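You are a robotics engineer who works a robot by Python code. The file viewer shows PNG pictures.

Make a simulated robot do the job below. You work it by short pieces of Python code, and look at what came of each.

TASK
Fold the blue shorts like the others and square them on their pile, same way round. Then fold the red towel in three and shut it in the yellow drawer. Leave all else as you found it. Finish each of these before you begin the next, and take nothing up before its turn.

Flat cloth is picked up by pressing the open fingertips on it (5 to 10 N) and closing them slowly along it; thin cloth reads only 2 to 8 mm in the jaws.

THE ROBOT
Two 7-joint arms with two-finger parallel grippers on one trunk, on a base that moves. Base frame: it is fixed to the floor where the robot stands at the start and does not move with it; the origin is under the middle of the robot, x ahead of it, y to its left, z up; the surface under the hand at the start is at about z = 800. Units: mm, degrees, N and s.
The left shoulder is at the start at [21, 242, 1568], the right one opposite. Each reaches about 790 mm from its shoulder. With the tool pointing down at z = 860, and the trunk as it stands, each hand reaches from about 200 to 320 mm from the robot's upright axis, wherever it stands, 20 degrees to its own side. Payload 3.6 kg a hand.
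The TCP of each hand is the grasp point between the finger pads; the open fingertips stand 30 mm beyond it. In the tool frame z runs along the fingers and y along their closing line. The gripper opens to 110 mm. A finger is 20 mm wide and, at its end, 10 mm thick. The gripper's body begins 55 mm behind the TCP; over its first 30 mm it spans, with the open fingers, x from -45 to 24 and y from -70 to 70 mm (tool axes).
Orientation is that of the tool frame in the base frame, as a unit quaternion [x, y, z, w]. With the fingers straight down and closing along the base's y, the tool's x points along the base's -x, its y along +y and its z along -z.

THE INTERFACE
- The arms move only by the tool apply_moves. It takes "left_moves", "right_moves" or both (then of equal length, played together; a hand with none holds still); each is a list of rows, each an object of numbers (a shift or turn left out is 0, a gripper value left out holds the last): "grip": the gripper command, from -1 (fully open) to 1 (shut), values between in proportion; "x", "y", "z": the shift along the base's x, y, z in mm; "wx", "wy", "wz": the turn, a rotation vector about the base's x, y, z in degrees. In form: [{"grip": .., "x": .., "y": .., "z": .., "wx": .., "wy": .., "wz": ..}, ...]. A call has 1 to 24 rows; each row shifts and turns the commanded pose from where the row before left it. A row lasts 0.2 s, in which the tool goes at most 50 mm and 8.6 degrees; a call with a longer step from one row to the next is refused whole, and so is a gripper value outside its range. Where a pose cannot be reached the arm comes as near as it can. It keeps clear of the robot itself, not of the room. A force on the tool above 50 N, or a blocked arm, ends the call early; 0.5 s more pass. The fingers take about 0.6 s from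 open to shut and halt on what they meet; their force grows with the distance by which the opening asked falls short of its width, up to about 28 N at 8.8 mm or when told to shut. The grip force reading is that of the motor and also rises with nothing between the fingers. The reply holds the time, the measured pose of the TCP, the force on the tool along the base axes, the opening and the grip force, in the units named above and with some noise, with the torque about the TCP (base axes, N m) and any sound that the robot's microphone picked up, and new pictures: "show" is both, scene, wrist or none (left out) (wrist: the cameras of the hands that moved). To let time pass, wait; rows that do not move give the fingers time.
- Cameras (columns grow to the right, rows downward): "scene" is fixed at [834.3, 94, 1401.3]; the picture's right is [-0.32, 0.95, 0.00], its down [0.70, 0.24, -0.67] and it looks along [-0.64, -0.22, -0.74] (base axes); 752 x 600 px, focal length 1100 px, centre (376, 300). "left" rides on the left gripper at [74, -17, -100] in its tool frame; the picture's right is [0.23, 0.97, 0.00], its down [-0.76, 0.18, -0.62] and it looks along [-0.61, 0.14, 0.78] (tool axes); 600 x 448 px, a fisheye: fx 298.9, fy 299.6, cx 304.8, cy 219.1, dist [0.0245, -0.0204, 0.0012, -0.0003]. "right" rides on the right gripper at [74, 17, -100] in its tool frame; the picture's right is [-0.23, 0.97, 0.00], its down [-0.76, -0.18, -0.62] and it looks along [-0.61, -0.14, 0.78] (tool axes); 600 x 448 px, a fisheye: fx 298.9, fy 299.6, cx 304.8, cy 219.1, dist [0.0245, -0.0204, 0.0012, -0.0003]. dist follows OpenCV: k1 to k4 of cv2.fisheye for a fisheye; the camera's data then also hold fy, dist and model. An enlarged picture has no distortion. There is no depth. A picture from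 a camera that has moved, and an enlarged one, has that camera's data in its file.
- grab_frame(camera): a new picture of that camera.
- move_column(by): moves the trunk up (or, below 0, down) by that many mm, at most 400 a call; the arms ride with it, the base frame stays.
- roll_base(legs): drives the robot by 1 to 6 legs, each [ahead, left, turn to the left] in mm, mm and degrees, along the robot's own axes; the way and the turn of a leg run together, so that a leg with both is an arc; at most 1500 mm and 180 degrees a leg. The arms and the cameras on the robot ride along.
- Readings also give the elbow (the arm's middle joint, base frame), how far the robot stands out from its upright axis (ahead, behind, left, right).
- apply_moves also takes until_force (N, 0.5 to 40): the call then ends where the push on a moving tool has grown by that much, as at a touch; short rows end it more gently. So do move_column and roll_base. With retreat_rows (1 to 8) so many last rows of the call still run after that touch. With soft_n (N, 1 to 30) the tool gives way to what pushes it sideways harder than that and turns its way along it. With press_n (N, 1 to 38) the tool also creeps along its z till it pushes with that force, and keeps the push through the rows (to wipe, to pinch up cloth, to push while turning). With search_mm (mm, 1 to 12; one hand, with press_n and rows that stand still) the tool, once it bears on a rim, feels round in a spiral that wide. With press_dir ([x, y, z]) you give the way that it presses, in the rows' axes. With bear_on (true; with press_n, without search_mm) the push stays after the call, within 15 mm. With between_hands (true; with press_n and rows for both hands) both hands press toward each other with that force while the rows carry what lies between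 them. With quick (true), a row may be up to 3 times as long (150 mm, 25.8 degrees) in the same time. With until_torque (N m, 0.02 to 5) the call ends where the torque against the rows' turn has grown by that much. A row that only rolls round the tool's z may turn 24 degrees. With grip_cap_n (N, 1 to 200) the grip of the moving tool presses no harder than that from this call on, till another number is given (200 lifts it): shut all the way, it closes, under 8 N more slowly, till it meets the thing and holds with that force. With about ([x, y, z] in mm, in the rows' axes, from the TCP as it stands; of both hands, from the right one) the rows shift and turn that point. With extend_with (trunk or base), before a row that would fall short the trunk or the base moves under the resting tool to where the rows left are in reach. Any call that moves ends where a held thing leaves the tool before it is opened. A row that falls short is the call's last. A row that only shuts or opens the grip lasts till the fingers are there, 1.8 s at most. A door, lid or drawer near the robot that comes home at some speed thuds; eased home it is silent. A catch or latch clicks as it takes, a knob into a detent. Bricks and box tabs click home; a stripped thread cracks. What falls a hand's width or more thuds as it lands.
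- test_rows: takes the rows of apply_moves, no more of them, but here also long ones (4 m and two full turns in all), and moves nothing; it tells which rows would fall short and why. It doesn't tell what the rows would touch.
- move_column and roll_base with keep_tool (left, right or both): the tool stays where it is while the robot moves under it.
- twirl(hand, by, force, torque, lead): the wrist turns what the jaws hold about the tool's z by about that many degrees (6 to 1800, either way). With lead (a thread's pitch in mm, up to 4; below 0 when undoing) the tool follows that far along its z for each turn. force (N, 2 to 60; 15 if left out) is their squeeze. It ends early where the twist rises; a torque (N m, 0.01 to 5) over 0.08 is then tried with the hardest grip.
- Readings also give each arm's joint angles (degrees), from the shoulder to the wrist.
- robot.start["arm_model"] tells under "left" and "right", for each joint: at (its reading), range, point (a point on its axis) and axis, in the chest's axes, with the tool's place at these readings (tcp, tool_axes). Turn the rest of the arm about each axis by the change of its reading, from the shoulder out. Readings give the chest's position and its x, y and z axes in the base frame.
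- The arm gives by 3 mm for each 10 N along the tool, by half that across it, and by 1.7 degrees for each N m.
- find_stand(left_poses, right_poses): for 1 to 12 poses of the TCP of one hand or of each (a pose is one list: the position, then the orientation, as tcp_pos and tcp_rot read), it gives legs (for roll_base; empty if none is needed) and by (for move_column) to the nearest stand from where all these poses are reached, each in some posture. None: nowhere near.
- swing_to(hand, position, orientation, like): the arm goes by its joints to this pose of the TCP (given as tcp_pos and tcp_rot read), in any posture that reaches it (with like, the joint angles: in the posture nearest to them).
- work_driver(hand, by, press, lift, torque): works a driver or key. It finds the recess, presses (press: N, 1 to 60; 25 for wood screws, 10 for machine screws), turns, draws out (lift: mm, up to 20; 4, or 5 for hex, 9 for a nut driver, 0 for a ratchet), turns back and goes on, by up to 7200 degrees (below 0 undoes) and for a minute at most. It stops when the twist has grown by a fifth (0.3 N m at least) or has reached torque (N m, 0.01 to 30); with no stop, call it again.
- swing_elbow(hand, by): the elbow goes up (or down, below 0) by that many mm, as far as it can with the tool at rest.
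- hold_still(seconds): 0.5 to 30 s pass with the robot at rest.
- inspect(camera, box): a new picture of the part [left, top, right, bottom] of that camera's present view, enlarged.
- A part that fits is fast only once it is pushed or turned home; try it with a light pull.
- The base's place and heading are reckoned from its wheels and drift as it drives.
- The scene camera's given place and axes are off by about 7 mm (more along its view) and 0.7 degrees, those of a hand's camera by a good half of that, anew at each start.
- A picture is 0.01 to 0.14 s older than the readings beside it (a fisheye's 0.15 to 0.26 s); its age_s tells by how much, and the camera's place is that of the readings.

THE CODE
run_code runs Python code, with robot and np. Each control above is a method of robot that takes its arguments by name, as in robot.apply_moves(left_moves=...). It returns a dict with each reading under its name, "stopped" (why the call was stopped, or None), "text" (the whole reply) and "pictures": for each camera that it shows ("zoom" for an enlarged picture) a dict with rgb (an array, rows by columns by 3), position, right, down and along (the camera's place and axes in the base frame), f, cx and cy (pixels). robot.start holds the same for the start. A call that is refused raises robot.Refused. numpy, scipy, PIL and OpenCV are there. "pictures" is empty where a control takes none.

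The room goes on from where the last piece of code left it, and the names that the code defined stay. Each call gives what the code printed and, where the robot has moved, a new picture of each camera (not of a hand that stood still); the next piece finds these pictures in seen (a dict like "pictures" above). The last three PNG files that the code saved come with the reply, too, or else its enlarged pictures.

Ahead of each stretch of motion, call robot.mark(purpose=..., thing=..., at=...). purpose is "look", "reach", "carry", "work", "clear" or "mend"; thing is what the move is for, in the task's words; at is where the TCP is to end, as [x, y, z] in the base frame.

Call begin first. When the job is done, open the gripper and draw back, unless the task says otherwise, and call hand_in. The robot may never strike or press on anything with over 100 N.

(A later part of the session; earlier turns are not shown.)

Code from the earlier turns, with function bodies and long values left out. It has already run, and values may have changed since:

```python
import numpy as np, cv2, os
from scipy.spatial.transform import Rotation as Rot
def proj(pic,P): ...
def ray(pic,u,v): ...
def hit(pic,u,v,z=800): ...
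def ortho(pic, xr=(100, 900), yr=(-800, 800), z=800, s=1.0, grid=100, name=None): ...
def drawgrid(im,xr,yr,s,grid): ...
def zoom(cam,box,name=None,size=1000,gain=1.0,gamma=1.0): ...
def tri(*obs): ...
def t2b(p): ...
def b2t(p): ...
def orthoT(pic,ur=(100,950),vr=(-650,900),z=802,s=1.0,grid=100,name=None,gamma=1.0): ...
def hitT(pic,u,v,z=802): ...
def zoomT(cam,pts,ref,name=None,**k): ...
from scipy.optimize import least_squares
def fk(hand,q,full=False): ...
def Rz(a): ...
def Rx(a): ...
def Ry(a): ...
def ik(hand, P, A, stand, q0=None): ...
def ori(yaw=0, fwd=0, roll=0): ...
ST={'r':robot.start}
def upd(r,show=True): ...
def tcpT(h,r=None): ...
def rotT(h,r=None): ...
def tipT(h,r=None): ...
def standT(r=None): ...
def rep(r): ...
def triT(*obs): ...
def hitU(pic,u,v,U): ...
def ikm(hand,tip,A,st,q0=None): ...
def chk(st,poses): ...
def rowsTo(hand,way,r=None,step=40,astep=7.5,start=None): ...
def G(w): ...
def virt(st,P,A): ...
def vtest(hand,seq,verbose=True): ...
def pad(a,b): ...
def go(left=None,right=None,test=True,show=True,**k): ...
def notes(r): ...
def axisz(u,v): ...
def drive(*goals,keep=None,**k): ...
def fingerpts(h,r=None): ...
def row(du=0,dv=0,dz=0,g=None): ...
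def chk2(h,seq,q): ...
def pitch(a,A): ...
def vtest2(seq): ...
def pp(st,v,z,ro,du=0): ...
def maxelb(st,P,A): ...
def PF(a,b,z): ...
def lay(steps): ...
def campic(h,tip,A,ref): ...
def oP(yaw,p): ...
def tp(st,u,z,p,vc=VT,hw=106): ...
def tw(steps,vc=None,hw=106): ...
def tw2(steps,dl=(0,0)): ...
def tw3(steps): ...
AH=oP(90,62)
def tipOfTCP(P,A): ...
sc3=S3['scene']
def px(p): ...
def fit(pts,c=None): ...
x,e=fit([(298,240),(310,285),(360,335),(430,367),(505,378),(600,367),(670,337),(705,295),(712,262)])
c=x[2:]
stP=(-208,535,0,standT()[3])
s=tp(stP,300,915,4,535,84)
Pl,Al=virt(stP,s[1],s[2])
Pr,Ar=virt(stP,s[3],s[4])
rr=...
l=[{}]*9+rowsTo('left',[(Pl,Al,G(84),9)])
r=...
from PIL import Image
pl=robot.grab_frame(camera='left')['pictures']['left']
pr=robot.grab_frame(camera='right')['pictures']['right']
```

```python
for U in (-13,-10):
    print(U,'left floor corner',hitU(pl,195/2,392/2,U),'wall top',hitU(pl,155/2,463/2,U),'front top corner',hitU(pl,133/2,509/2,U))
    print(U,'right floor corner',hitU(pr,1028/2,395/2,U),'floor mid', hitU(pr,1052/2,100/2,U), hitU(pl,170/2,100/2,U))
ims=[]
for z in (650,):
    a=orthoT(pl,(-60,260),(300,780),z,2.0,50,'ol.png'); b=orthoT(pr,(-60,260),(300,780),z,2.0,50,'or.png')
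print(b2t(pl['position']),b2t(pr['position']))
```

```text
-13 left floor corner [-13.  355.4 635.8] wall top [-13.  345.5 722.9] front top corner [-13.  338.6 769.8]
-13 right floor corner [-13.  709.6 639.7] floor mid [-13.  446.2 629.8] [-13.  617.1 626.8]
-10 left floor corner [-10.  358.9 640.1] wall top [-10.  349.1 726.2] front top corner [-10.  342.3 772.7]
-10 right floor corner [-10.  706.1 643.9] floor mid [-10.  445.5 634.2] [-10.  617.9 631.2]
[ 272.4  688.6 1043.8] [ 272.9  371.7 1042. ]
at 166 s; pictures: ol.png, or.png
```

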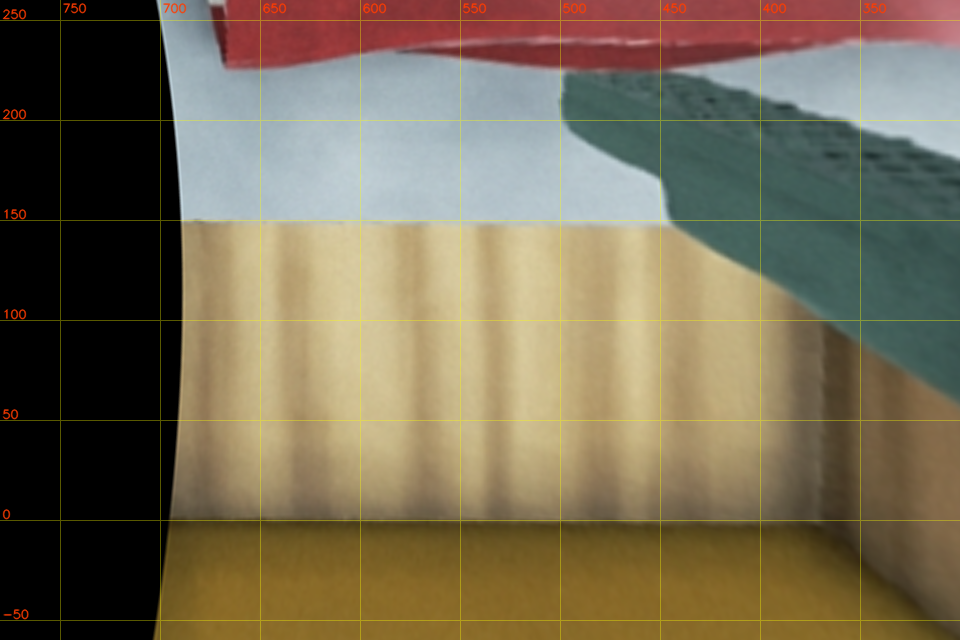

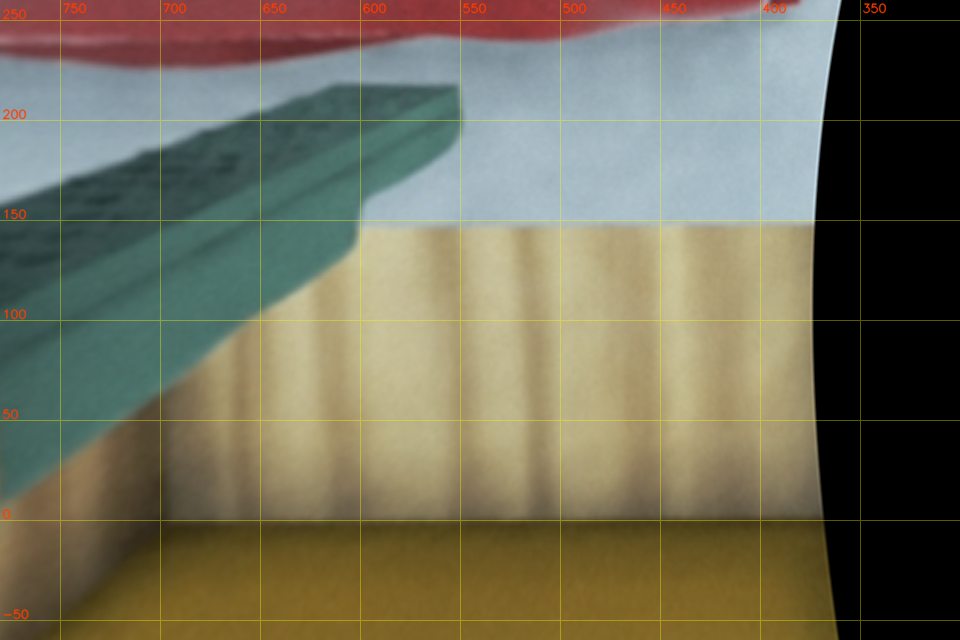

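```python
a=orthoT(pl,(180,480),(340,740),808,2.5,20,'ol.png'); b=orthoT(pr,(180,480),(340,740),808,2.5,20,'or.png')
```

```text
at 166 s; pictures: ol.png, or.png
```

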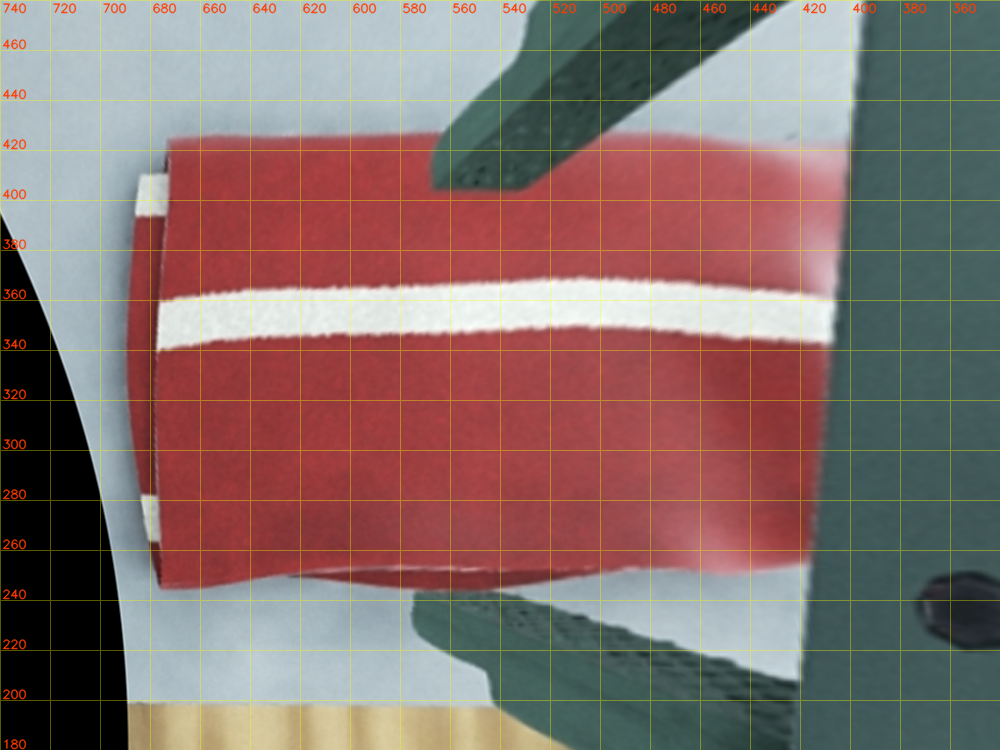

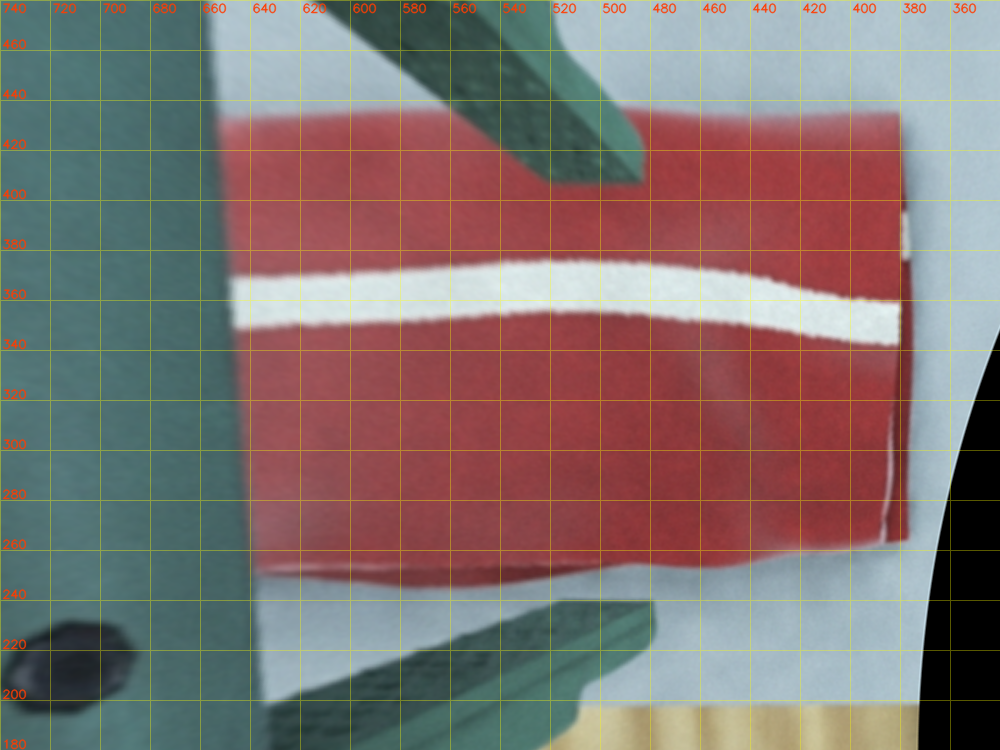

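```python
import linecache
fn=tw.__code__.co_filename; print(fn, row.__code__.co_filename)
pre=fn.rstrip('0123456789>.py')[:5]
ks=[k for k in linecache.cache if k.startswith(pre)]
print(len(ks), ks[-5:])
out=[]
for k in ks:
    src=''.join(linecache.cache[k][2])
    if 'robot.mark' in src and 'linecache' not in src: out.append((k,src))
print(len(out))
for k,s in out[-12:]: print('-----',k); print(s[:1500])
```

```text
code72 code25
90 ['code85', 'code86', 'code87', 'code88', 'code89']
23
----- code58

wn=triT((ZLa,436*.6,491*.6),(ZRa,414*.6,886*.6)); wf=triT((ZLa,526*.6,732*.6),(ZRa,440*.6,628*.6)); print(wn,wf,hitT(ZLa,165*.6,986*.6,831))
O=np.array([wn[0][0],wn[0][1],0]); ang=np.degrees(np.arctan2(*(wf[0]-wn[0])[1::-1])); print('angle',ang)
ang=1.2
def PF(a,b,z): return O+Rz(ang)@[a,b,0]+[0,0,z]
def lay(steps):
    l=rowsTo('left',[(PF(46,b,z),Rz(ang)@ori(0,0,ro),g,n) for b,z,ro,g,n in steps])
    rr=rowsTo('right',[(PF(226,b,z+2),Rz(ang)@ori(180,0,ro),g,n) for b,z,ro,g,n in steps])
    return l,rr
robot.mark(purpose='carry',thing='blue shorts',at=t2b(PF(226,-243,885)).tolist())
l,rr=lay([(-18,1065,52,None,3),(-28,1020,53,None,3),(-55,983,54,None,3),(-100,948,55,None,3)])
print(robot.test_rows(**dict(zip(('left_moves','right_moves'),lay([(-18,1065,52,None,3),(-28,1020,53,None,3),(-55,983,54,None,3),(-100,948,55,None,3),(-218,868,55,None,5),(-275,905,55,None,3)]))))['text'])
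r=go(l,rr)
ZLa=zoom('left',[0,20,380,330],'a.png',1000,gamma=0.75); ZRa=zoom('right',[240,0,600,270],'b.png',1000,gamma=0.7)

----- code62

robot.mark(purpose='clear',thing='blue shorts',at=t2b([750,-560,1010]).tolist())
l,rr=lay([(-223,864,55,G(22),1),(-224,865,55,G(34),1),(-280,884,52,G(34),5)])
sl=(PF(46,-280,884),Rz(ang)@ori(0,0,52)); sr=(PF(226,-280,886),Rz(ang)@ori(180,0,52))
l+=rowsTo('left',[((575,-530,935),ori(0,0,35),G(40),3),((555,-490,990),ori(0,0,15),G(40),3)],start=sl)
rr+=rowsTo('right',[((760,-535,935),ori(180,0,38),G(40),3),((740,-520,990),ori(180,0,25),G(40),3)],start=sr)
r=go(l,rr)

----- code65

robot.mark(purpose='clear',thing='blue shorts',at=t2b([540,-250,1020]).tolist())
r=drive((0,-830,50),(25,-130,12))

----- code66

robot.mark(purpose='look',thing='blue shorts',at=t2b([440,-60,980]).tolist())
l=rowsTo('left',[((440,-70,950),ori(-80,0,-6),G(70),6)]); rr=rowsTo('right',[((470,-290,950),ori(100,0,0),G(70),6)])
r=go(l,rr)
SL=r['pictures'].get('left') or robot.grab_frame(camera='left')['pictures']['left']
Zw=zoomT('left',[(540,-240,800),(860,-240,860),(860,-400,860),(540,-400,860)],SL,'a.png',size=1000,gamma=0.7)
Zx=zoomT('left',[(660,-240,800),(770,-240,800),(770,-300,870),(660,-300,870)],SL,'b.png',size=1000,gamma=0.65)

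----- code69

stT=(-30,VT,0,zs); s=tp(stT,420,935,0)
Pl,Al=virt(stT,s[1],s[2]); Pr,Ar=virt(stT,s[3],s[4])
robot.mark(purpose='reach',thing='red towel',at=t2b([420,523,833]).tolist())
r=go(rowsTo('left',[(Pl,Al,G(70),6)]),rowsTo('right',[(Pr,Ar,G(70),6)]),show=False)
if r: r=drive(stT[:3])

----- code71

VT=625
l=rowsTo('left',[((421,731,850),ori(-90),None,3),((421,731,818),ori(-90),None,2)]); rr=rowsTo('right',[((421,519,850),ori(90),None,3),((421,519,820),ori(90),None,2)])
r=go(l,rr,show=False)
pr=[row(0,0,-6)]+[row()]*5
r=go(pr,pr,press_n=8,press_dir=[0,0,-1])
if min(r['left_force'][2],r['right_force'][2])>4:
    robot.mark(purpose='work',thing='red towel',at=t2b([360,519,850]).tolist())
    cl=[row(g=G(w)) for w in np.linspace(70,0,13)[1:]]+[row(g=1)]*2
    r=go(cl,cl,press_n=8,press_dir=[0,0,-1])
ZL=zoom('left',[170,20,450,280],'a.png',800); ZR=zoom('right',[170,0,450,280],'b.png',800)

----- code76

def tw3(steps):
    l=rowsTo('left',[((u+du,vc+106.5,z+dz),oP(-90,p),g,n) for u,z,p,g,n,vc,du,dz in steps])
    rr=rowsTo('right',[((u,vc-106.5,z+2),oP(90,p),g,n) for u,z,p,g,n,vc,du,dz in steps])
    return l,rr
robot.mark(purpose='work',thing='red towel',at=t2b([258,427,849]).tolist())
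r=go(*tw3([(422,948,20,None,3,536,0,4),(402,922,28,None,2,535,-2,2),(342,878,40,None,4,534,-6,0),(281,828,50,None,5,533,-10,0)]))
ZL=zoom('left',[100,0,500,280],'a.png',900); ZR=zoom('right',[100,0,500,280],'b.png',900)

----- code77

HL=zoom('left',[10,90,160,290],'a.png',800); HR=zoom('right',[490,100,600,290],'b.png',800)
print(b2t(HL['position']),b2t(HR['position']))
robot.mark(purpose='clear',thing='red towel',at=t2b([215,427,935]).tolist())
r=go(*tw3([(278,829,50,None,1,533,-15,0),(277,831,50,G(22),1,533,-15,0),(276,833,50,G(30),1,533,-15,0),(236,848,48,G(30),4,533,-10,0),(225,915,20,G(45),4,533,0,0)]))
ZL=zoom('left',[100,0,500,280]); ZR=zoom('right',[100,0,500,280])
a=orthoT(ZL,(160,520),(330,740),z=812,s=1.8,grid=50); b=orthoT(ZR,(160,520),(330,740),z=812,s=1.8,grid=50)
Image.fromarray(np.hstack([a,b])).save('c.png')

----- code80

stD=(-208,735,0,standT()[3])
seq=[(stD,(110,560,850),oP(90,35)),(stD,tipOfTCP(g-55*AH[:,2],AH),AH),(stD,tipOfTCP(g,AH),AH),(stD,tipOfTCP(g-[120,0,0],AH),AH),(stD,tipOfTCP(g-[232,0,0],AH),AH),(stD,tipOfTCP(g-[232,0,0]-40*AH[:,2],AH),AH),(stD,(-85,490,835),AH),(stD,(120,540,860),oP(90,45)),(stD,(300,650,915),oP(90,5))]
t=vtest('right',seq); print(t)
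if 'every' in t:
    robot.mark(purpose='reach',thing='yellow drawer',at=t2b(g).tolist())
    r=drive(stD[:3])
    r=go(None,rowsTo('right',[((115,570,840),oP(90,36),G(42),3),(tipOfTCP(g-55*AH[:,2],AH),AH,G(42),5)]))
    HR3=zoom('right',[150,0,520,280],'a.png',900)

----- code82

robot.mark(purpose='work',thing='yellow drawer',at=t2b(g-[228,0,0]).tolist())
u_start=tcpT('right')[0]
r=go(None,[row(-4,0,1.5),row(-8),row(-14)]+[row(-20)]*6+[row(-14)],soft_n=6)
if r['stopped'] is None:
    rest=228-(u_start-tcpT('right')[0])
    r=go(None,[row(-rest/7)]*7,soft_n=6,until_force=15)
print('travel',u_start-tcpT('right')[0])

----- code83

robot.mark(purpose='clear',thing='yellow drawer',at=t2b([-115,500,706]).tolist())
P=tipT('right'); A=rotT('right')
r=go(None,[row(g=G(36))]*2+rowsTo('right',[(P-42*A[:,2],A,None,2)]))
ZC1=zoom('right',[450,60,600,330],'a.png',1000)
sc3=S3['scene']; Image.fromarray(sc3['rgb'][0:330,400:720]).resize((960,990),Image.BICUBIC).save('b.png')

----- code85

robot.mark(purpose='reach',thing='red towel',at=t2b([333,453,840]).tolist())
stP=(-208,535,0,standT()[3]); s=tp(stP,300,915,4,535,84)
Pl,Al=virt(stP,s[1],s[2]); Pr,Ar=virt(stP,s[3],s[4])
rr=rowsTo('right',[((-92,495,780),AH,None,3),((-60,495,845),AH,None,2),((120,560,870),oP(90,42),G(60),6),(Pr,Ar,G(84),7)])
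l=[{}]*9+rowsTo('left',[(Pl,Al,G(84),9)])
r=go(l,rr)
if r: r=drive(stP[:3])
at 166 s; pictures: none, as the robot has not moved
```

```python
# gripper body width from the left picture (tool frame)
r0=ST['r']; Rt=Rot.from_quat(r0['left_tcp_rot']).as_matrix(); T=np.array(r0['left_tcp_pos'])
def toolpt(u,v,X):
    C=np.array(pl['position']); Q=hit(pl,u,v,C[2]-50 if True else 0); d=Q-C
    c=Rt.T@(C-T); d=Rt.T@d
    return np.round(c+d*(X-c[0])/d[0],1)
for nm,u,v in (('rail fl',205,483),('rail fr',1003,603),('rail bl',130,605),('rail br',1047,712),('hous l',55,805),('hous r',1085,860)):
    print(nm,toolpt(u/2,v/2,24))
def clear(u,z,p,w=0):
    a=np.radians(p); ax=np.array([-np.sin(a),np.cos(a)]); y=np.array([np.cos(a),np.sin(a)]); out=[]
    for Q in ([195,800],[195,780],[-13,781]):
        d=np.array(Q)-[u,z]; s=d@ax; t=abs(d@y)
        db=np.hypot(max(0,85-s),max(0,t-70)) if (s<85 or t>70) else -min(s-85,t*-1+70)
        df=np.hypot(max(0,-s),max(0,t-w/2-10-0.2*min(max(s,0),85)))
        out.append(round(float(min(db,df))))
    return out
path=[(306,808,0),(285,870,4),(235,900,10),(170,880,16),(152,810,22),(163,735,25),(150,712,24),(122,692,18),(92,674,7),(76,662,0),(80,640,0)]
for a,b in zip(path[:-1],path[1:]):
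    m=(np.array(a)+b)/2
    print(b,clear(*m),clear(*b))
st=(*standT()[:3],1212)
print(vtest2([tp(st,u,z,p,532,82) for u,z,p in path+[(72,635,0),(80,720,0),(90,830,5)]]))
```

```text
rail fl [ 24.  -54.2 -57.4]
rail fr [ 24.   53.3 -57.6]
rail bl [ 24.  -54.6 -75.4]
rail br [ 24.   52.6 -76.4]
hous l [ 24.  -53.5 -97.5]
hous r [ 24.   50.4 -98.1]
(285, 870, 4) [98, 108, 274] [106, 120, 279]
(235, 900, 10) [100, 117, 264] [103, 122, 252]
(170, 880, 16) [88, 108, 218] [84, 103, 186]
(152, 810, 22) [54, 73, 146] [36, 48, 106]
(163, 735, 25) [33, 29, 83] [37, 33, 70]
(150, 712, 24) [31, 41, 60] [24, 41, 51]
(122, 692, 18) [25, 36, 41] [33, 36, 31]
(92, 674, 7) [41, 38, 26] [48, 45, 21]
(76, 662, 0) [49, 48, 20] [49, 49, 19]
(80, 640, 0) [47, 47, 21] [45, 45, 23]
every row is in reach
at 166 s; pictures: scene
```

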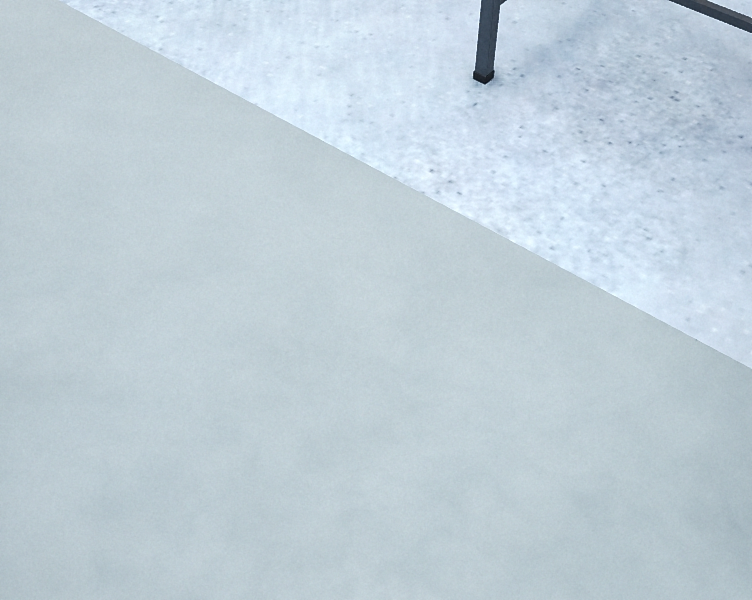

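```python
robot.mark(purpose='reach',thing='red towel',at=t2b([306,450,838]).tolist())
r=upd(robot.move_column(by=-55),False); notes(r); print(standT(),tipT('left'),tipT('right'))
r=go(*tw([(306,838,0,G(70),2),(306,822,0,G(70),2)],532,82),show=False)
pr_=[row(0,0,-6)]+[row()]*6
if r: r=go(pr_,pr_,press_n=8,press_dir=[0,0,-1])
ZL=zoom('left',[150,20,470,300],'a.png',900); ZR=zoom('right',[150,0,470,300],'b.png',900)
```

```text
(np.float64(-208.0307098888117), np.float64(529.4677740364914), np.float64(-0.25), 1212.8) [298.6 615.8 861.1] [298.  446.8 860.8]
  > left joints allow a turn about the tool's z of: [170.0, -170.0]
  > right joints allow a turn about the tool's z of: [170.0, -170.0]
t 170.2 stopped None stand [-207.9  529.5   -0.2 1212.5] out [570.0, 330.0, 380.0, 370.0]
  left tip [306.7 612.5 810.8] z [0.0, -0.0, -1.0] F [-0.7  1.2  6.7] w 69.9 g 0.1 q [61, 16, -67, 77, 90, -112, -1] elb [ 115.1  830.8 1039.1]
  right tip [307.1 449.6 813.2] z [-0.0, 0.0, -1.0] F [ 0.5 -0.4  7.3] w 69.7 g 0.0 q [62, 14, -67, 75, 91, -112, -1] elb [ 113.3  235.3 1040. ]
  > left joints allow a turn about the tool's z of: [170.0, -170.0]
  > right joints allow a turn about the tool's z of: [170.0, -170.0]
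at 170 s; pictures: scene, right, left, a.png, b.png
```

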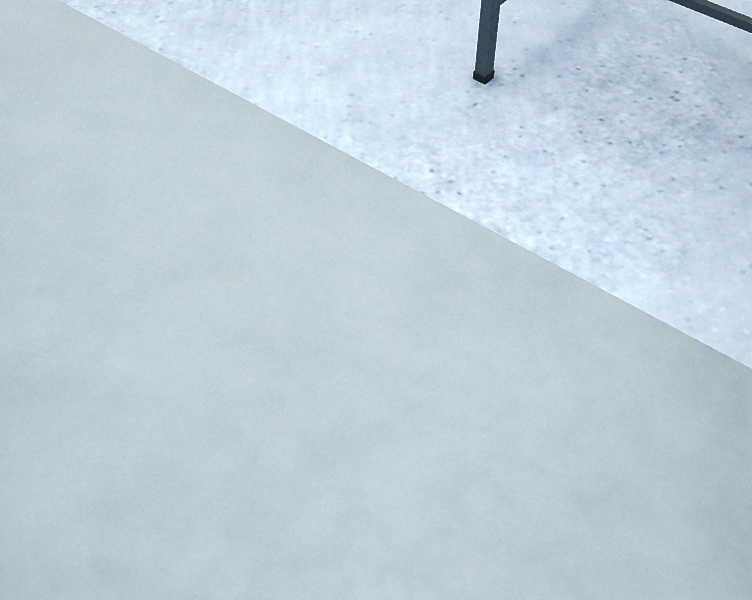

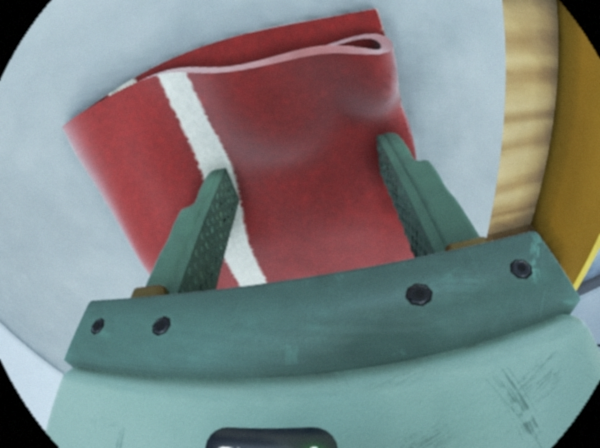

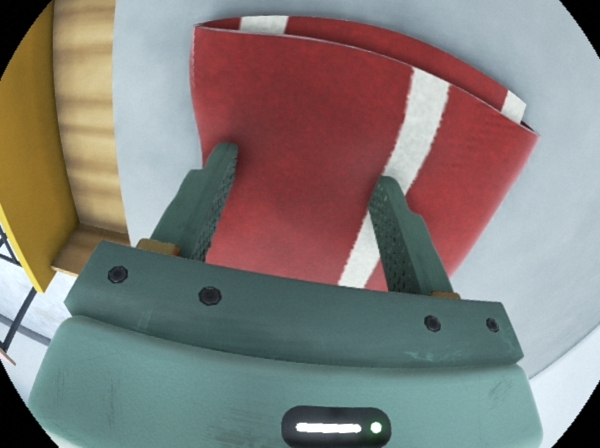

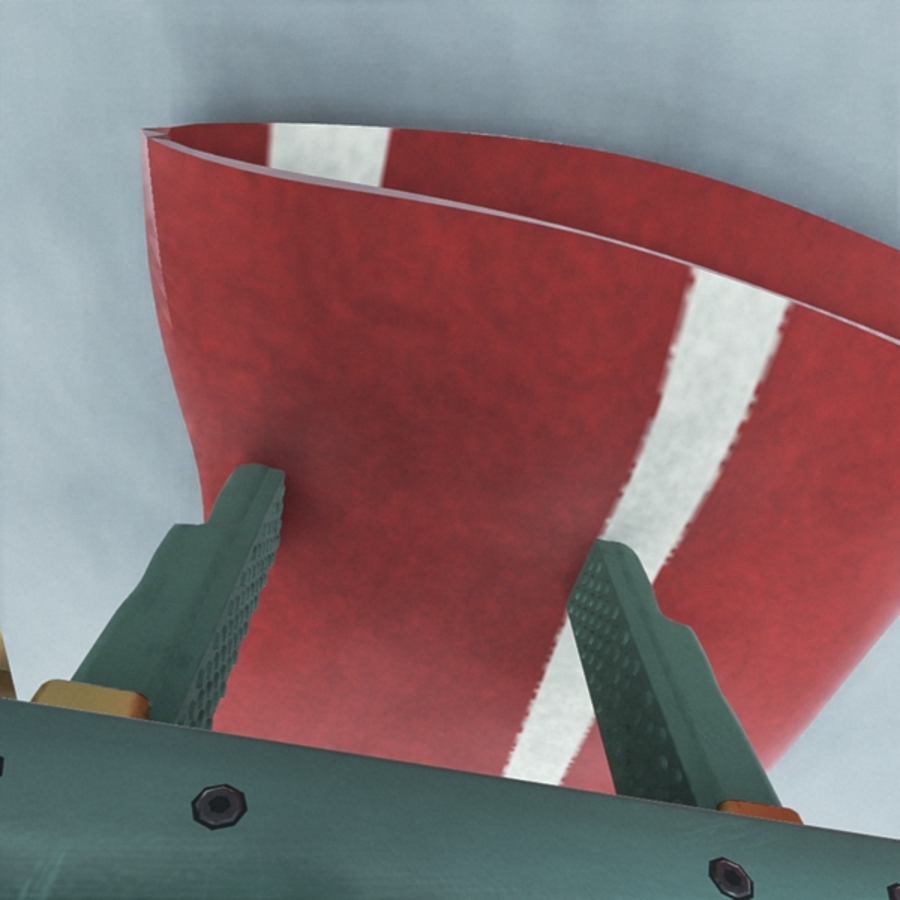

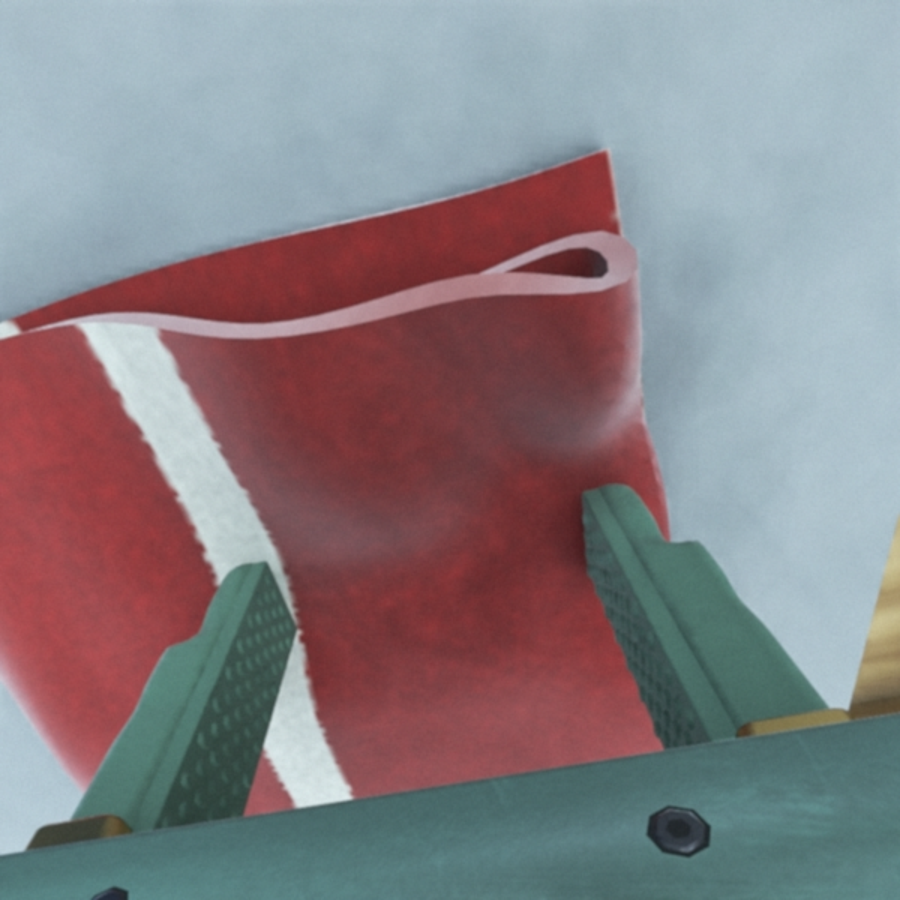

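```python
robot.mark(purpose='carry',thing='red towel',at=t2b([80,450,672]).tolist())
cl=[row(g=G(w)) for w in np.linspace(70,0,13)[1:]]+[row(g=1)]*2
r=go(cl,cl,press_n=8,press_dir=[0,0,-1])
ZL=zoom('left',[170,0,450,280],'a.png',900); ZR=zoom('right',[170,0,450,280],'b.png',900)
```

```text
t 173.6 stopped None stand [-207.9  529.5   -0.2 1212.5] out [570.0, 330.0, 380.0, 370.0]
  left tip [306.9 611.3 810.9] z [0.0, -0.01, -1.0] F [-0.3 -3.6  7.6] w 12.9 g 26.4 q [61, 16, -67, 77, 90, -111, -1] elb [ 114.6  829.8 1039.1]
  right tip [307.3 450.6 814.5] z [-0.01, 0.01, -1.0] F [0.  1.5 8.4] w 15.4 g 27.6 q [62, 14, -67, 75, 91, -112, -1] elb [ 114.4  235.3 1040.9]
  > left joints allow a turn about the tool's z of: [170.0, -170.0]
  > right joints allow a turn about the tool's z of: [170.0, -170.0]
at 174 s; pictures: scene, right, left, a.png, b.png
```

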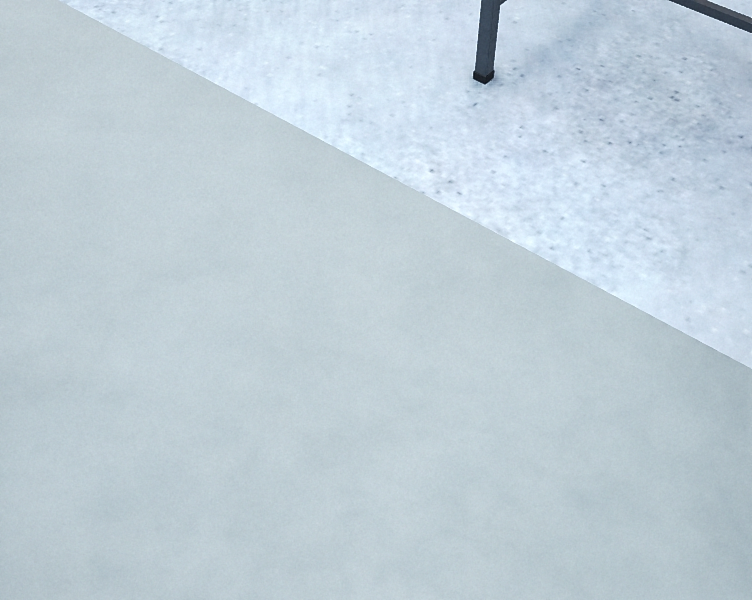

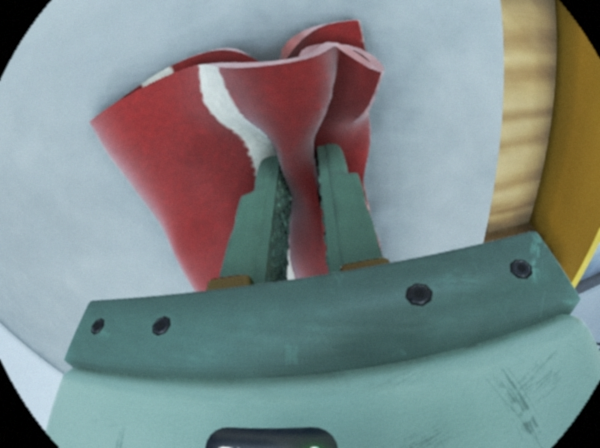

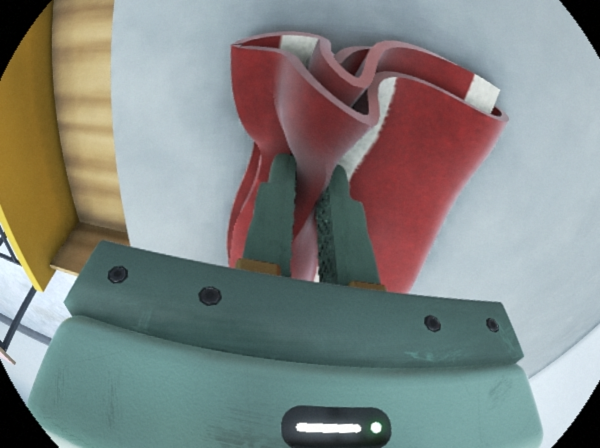

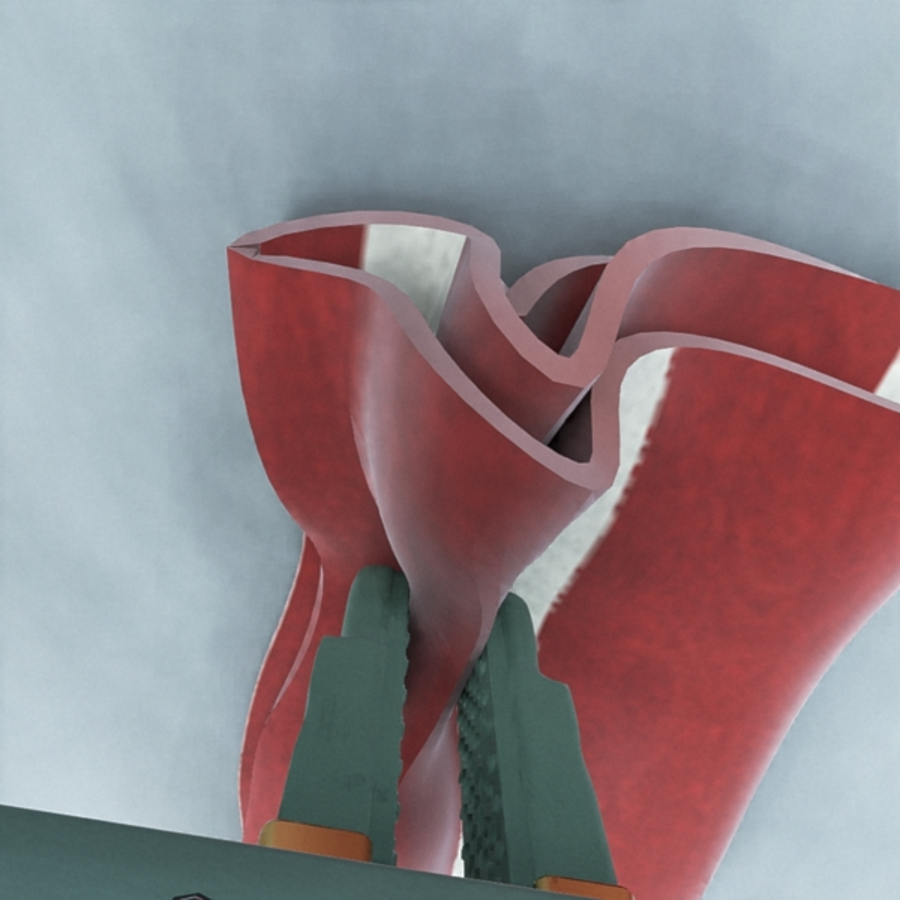

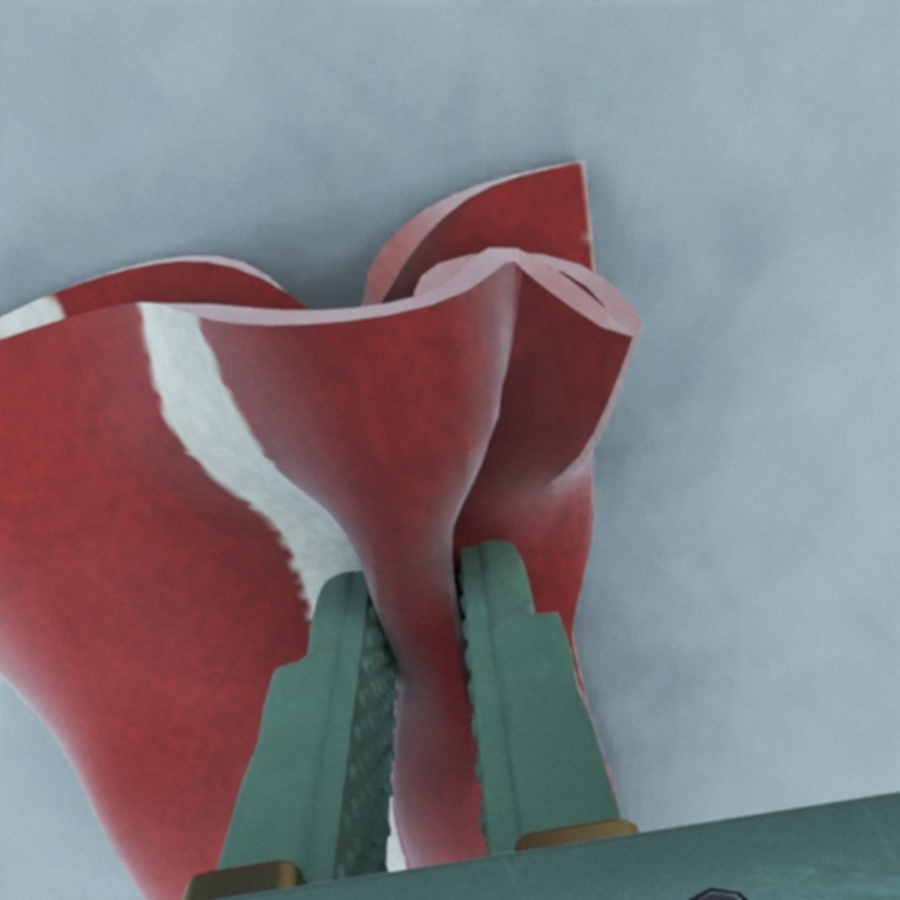

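```python
r=go(*tw([(305,828,0,None,2),(288,880,3,None,3),(245,915,7,None,3)],531,80))
ZL=zoom('left',[120,0,460,300],'a.png',900); ZR=zoom('right',[150,0,490,300],'b.png',900)
```

```text
t 175.6 stopped None stand [-207.9  529.5   -0.2 1212.6] out [500.0, 330.0, 420.0, 410.0]
  left tip [244.7 612.7 911.4] z [0.12, 0.01, -0.99] F [-0.2 -0.2  0. ] w 12.4 g 25.3 q [70, 26, -73, 108, 104, -124, 28] elb [ 124.2  882.2 1085.9]
  right tip [244.3 449.9 913. ] z [0.12, -0.01, -0.99] F [ 0.   0.4 -0.5] w 13.6 g 22.5 q [70, 24, -73, 107, 105, -125, 29] elb [ 122.9  182.3 1085.1]
  > left joints allow a turn about the tool's z of: [210.0, -150.0]
  > right joints allow a turn about the tool's z of: [150.0, -210.0]
at 177 s; pictures: scene, right, left, a.png, b.png
```

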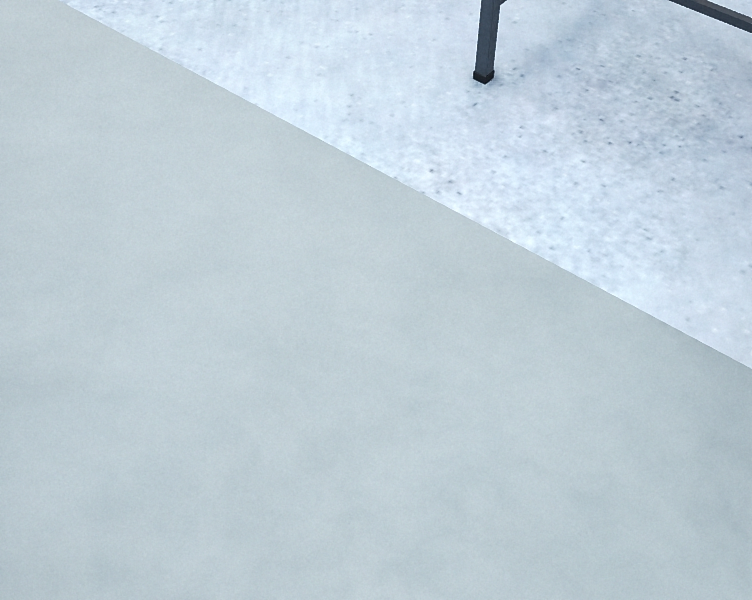

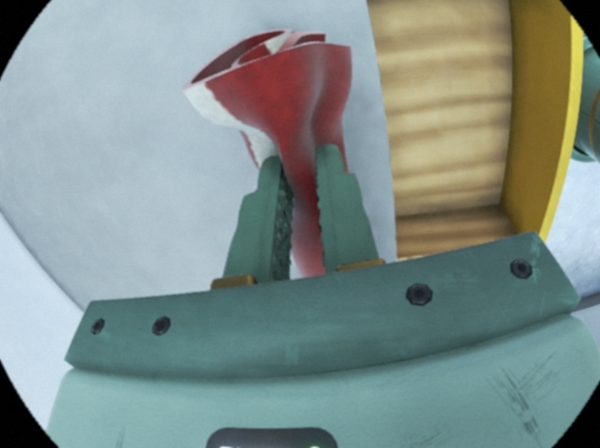

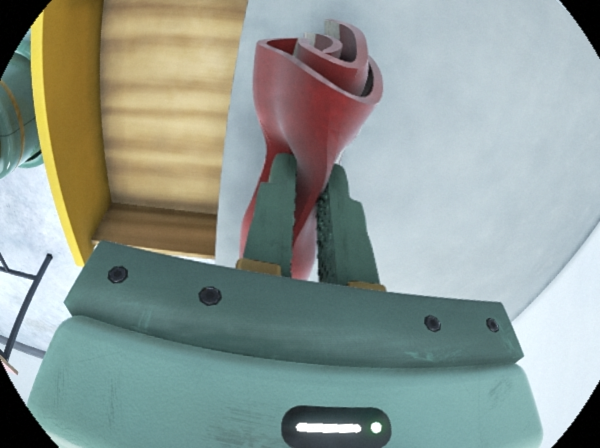

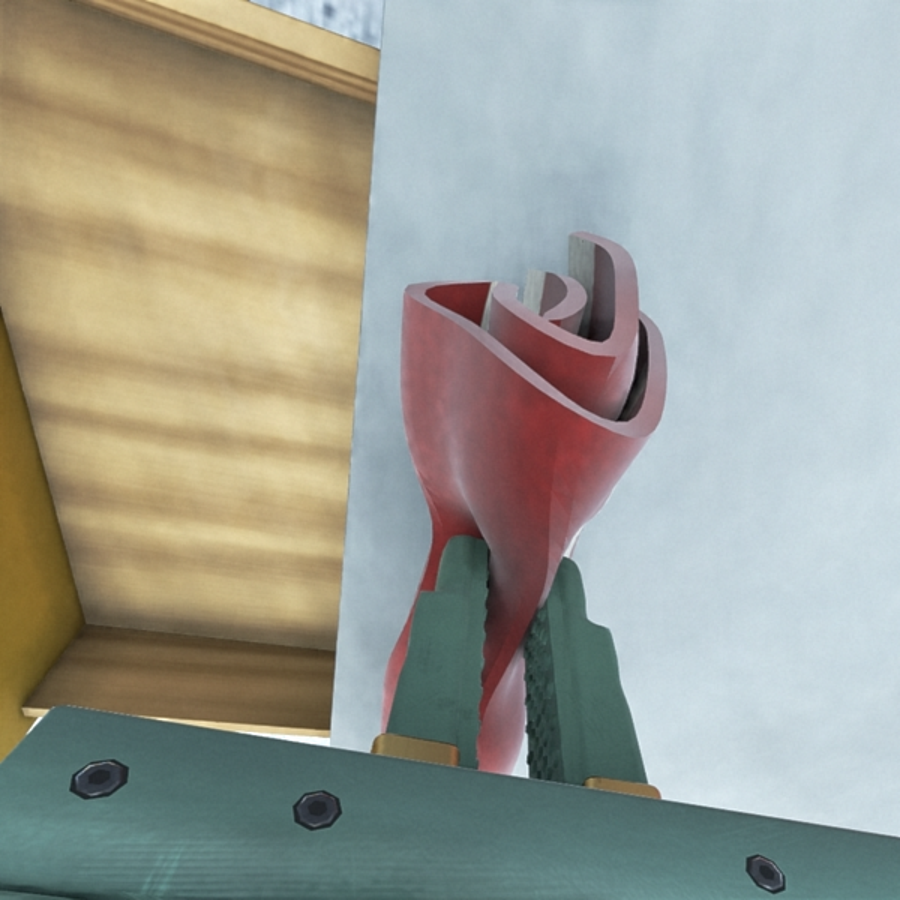

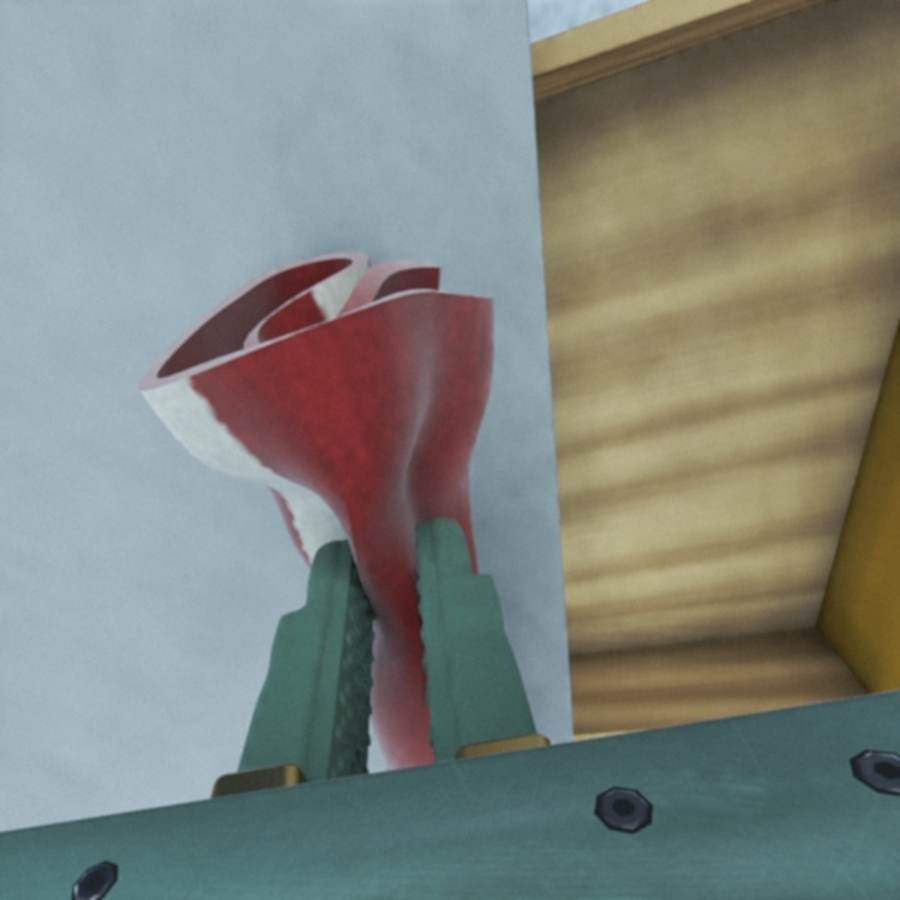

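```python
k=600/900
def vz(pic,u,v):
    C=b2t(pic['position']); Q=hitT(pic,u*k,v*k,640); return C[1:],(Q-C)[1:],Q
def cross(a,b):
    (c1,d1,q1),(c2,d2,q2)=a,b; t=np.linalg.solve(np.array([d1,-d2]).T,c2-c1); return np.round(c1+t[0]*d1,1)
print(ZL['rgb'].shape,ZR['rgb'].shape)
print('right wall floor',cross(vz(ZL,330,649),vz(ZR,538,103)),'top inner',cross(vz(ZL,328,731),vz(ZR,536,76)))
print('left wall floor',cross(vz(ZL,374,101),vz(ZR,572,654)),'top inner',cross(vz(ZL,376,79),vz(ZR,574,735)))
for z in (635,645,655): print(z,hitT(ZL,85*k,625*k,z),hitT(ZR,817*k,627*k,z),hitT(ZL,3*k,310*k,z),hitT(ZR,897*k,325*k,z))
print('table edge',hitT(ZL,376*k,100*k,800),hitT(ZL,332*k,720*k,800),hitT(ZR,535*k,100*k,800),hitT(ZR,573*k,720*k,800))
```

```text
(600, 600, 3) (600, 600, 3)
right wall floor [344.7 618.2] top inner [345.  721.8]
left wall floor [719.2 623.8] top inner [717.2 726.5]
635 [-13.8 357.  635. ] [-17.6 707.5 635. ] [-10.6 582.3 635. ] [-14.4 488.  635. ]
645 [ -8.2 365.2 645. ] [-11.9 699.4 645. ] [ -5.1 584.9 645. ] [ -8.8 485.3 645. ]
655 [ -2.6 373.3 655. ] [ -6.3 691.2 655. ] [  0.5 587.5 655. ] [ -3.2 482.6 655. ]
table edge [196.9 705.3 800. ] [195.2 438.8 800. ] [193.5 358.1 800. ] [191.3 624.6 800. ]
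at 177 s; pictures: none, as the robot has not moved
```

```python
robot.mark(purpose='carry',thing='red towel',at=t2b([80,451,660]).tolist())
steps=[(180,908,13,None,3),(150,850,19,None,3),(146,780,23,None,3),(160,728,25,None,3),(150,700,24,None,2),(120,680,16,None,3),(90,667,3,None,3),(66,660,-8,None,3)]
print([clear(*s[:3]) for s in steps])
r=go(*tw(steps,531,80))
ZL=zoom('left',[120,0,460,300],'a.png',900); ZR=zoom('right',[150,0,490,300],'b.png',900)
```

```text
[[109, 128, 221], [64, 81, 144], [43, 40, 79], [35, 37, 64], [17, 30, 46], [35, 31, 30], [42, 41, 27], [38, 41, 25]]
t 182.6 stopped None stand [-207.9  529.5   -0.2 1212.5] out [360.0, 330.0, 410.0, 400.0]
  left tip [ 66.8 611.3 659.7] z [-0.14, -0.0, -0.99] F [-0.2  0.   0.8] w 11.5 g 23.4 q [46, 25, -93, 98, 73, -90, 16] elb [ 40.7 877.4 978.2]
  right tip [ 66.7 451.4 662.1] z [-0.13, 0.0, -0.99] F [ 0.7 -0.2  0.6] w 12.4 g 19.4 q [46, 24, -93, 98, 73, -91, 16] elb [ 37.2 183.9 976.9]
  > left joints allow a turn about the tool's z of: [190.0, -190.0]
  > right joints allow a turn about the tool's z of: [190.0, -190.0]
at 183 s; pictures: scene, right, left, a.png, b.png
```

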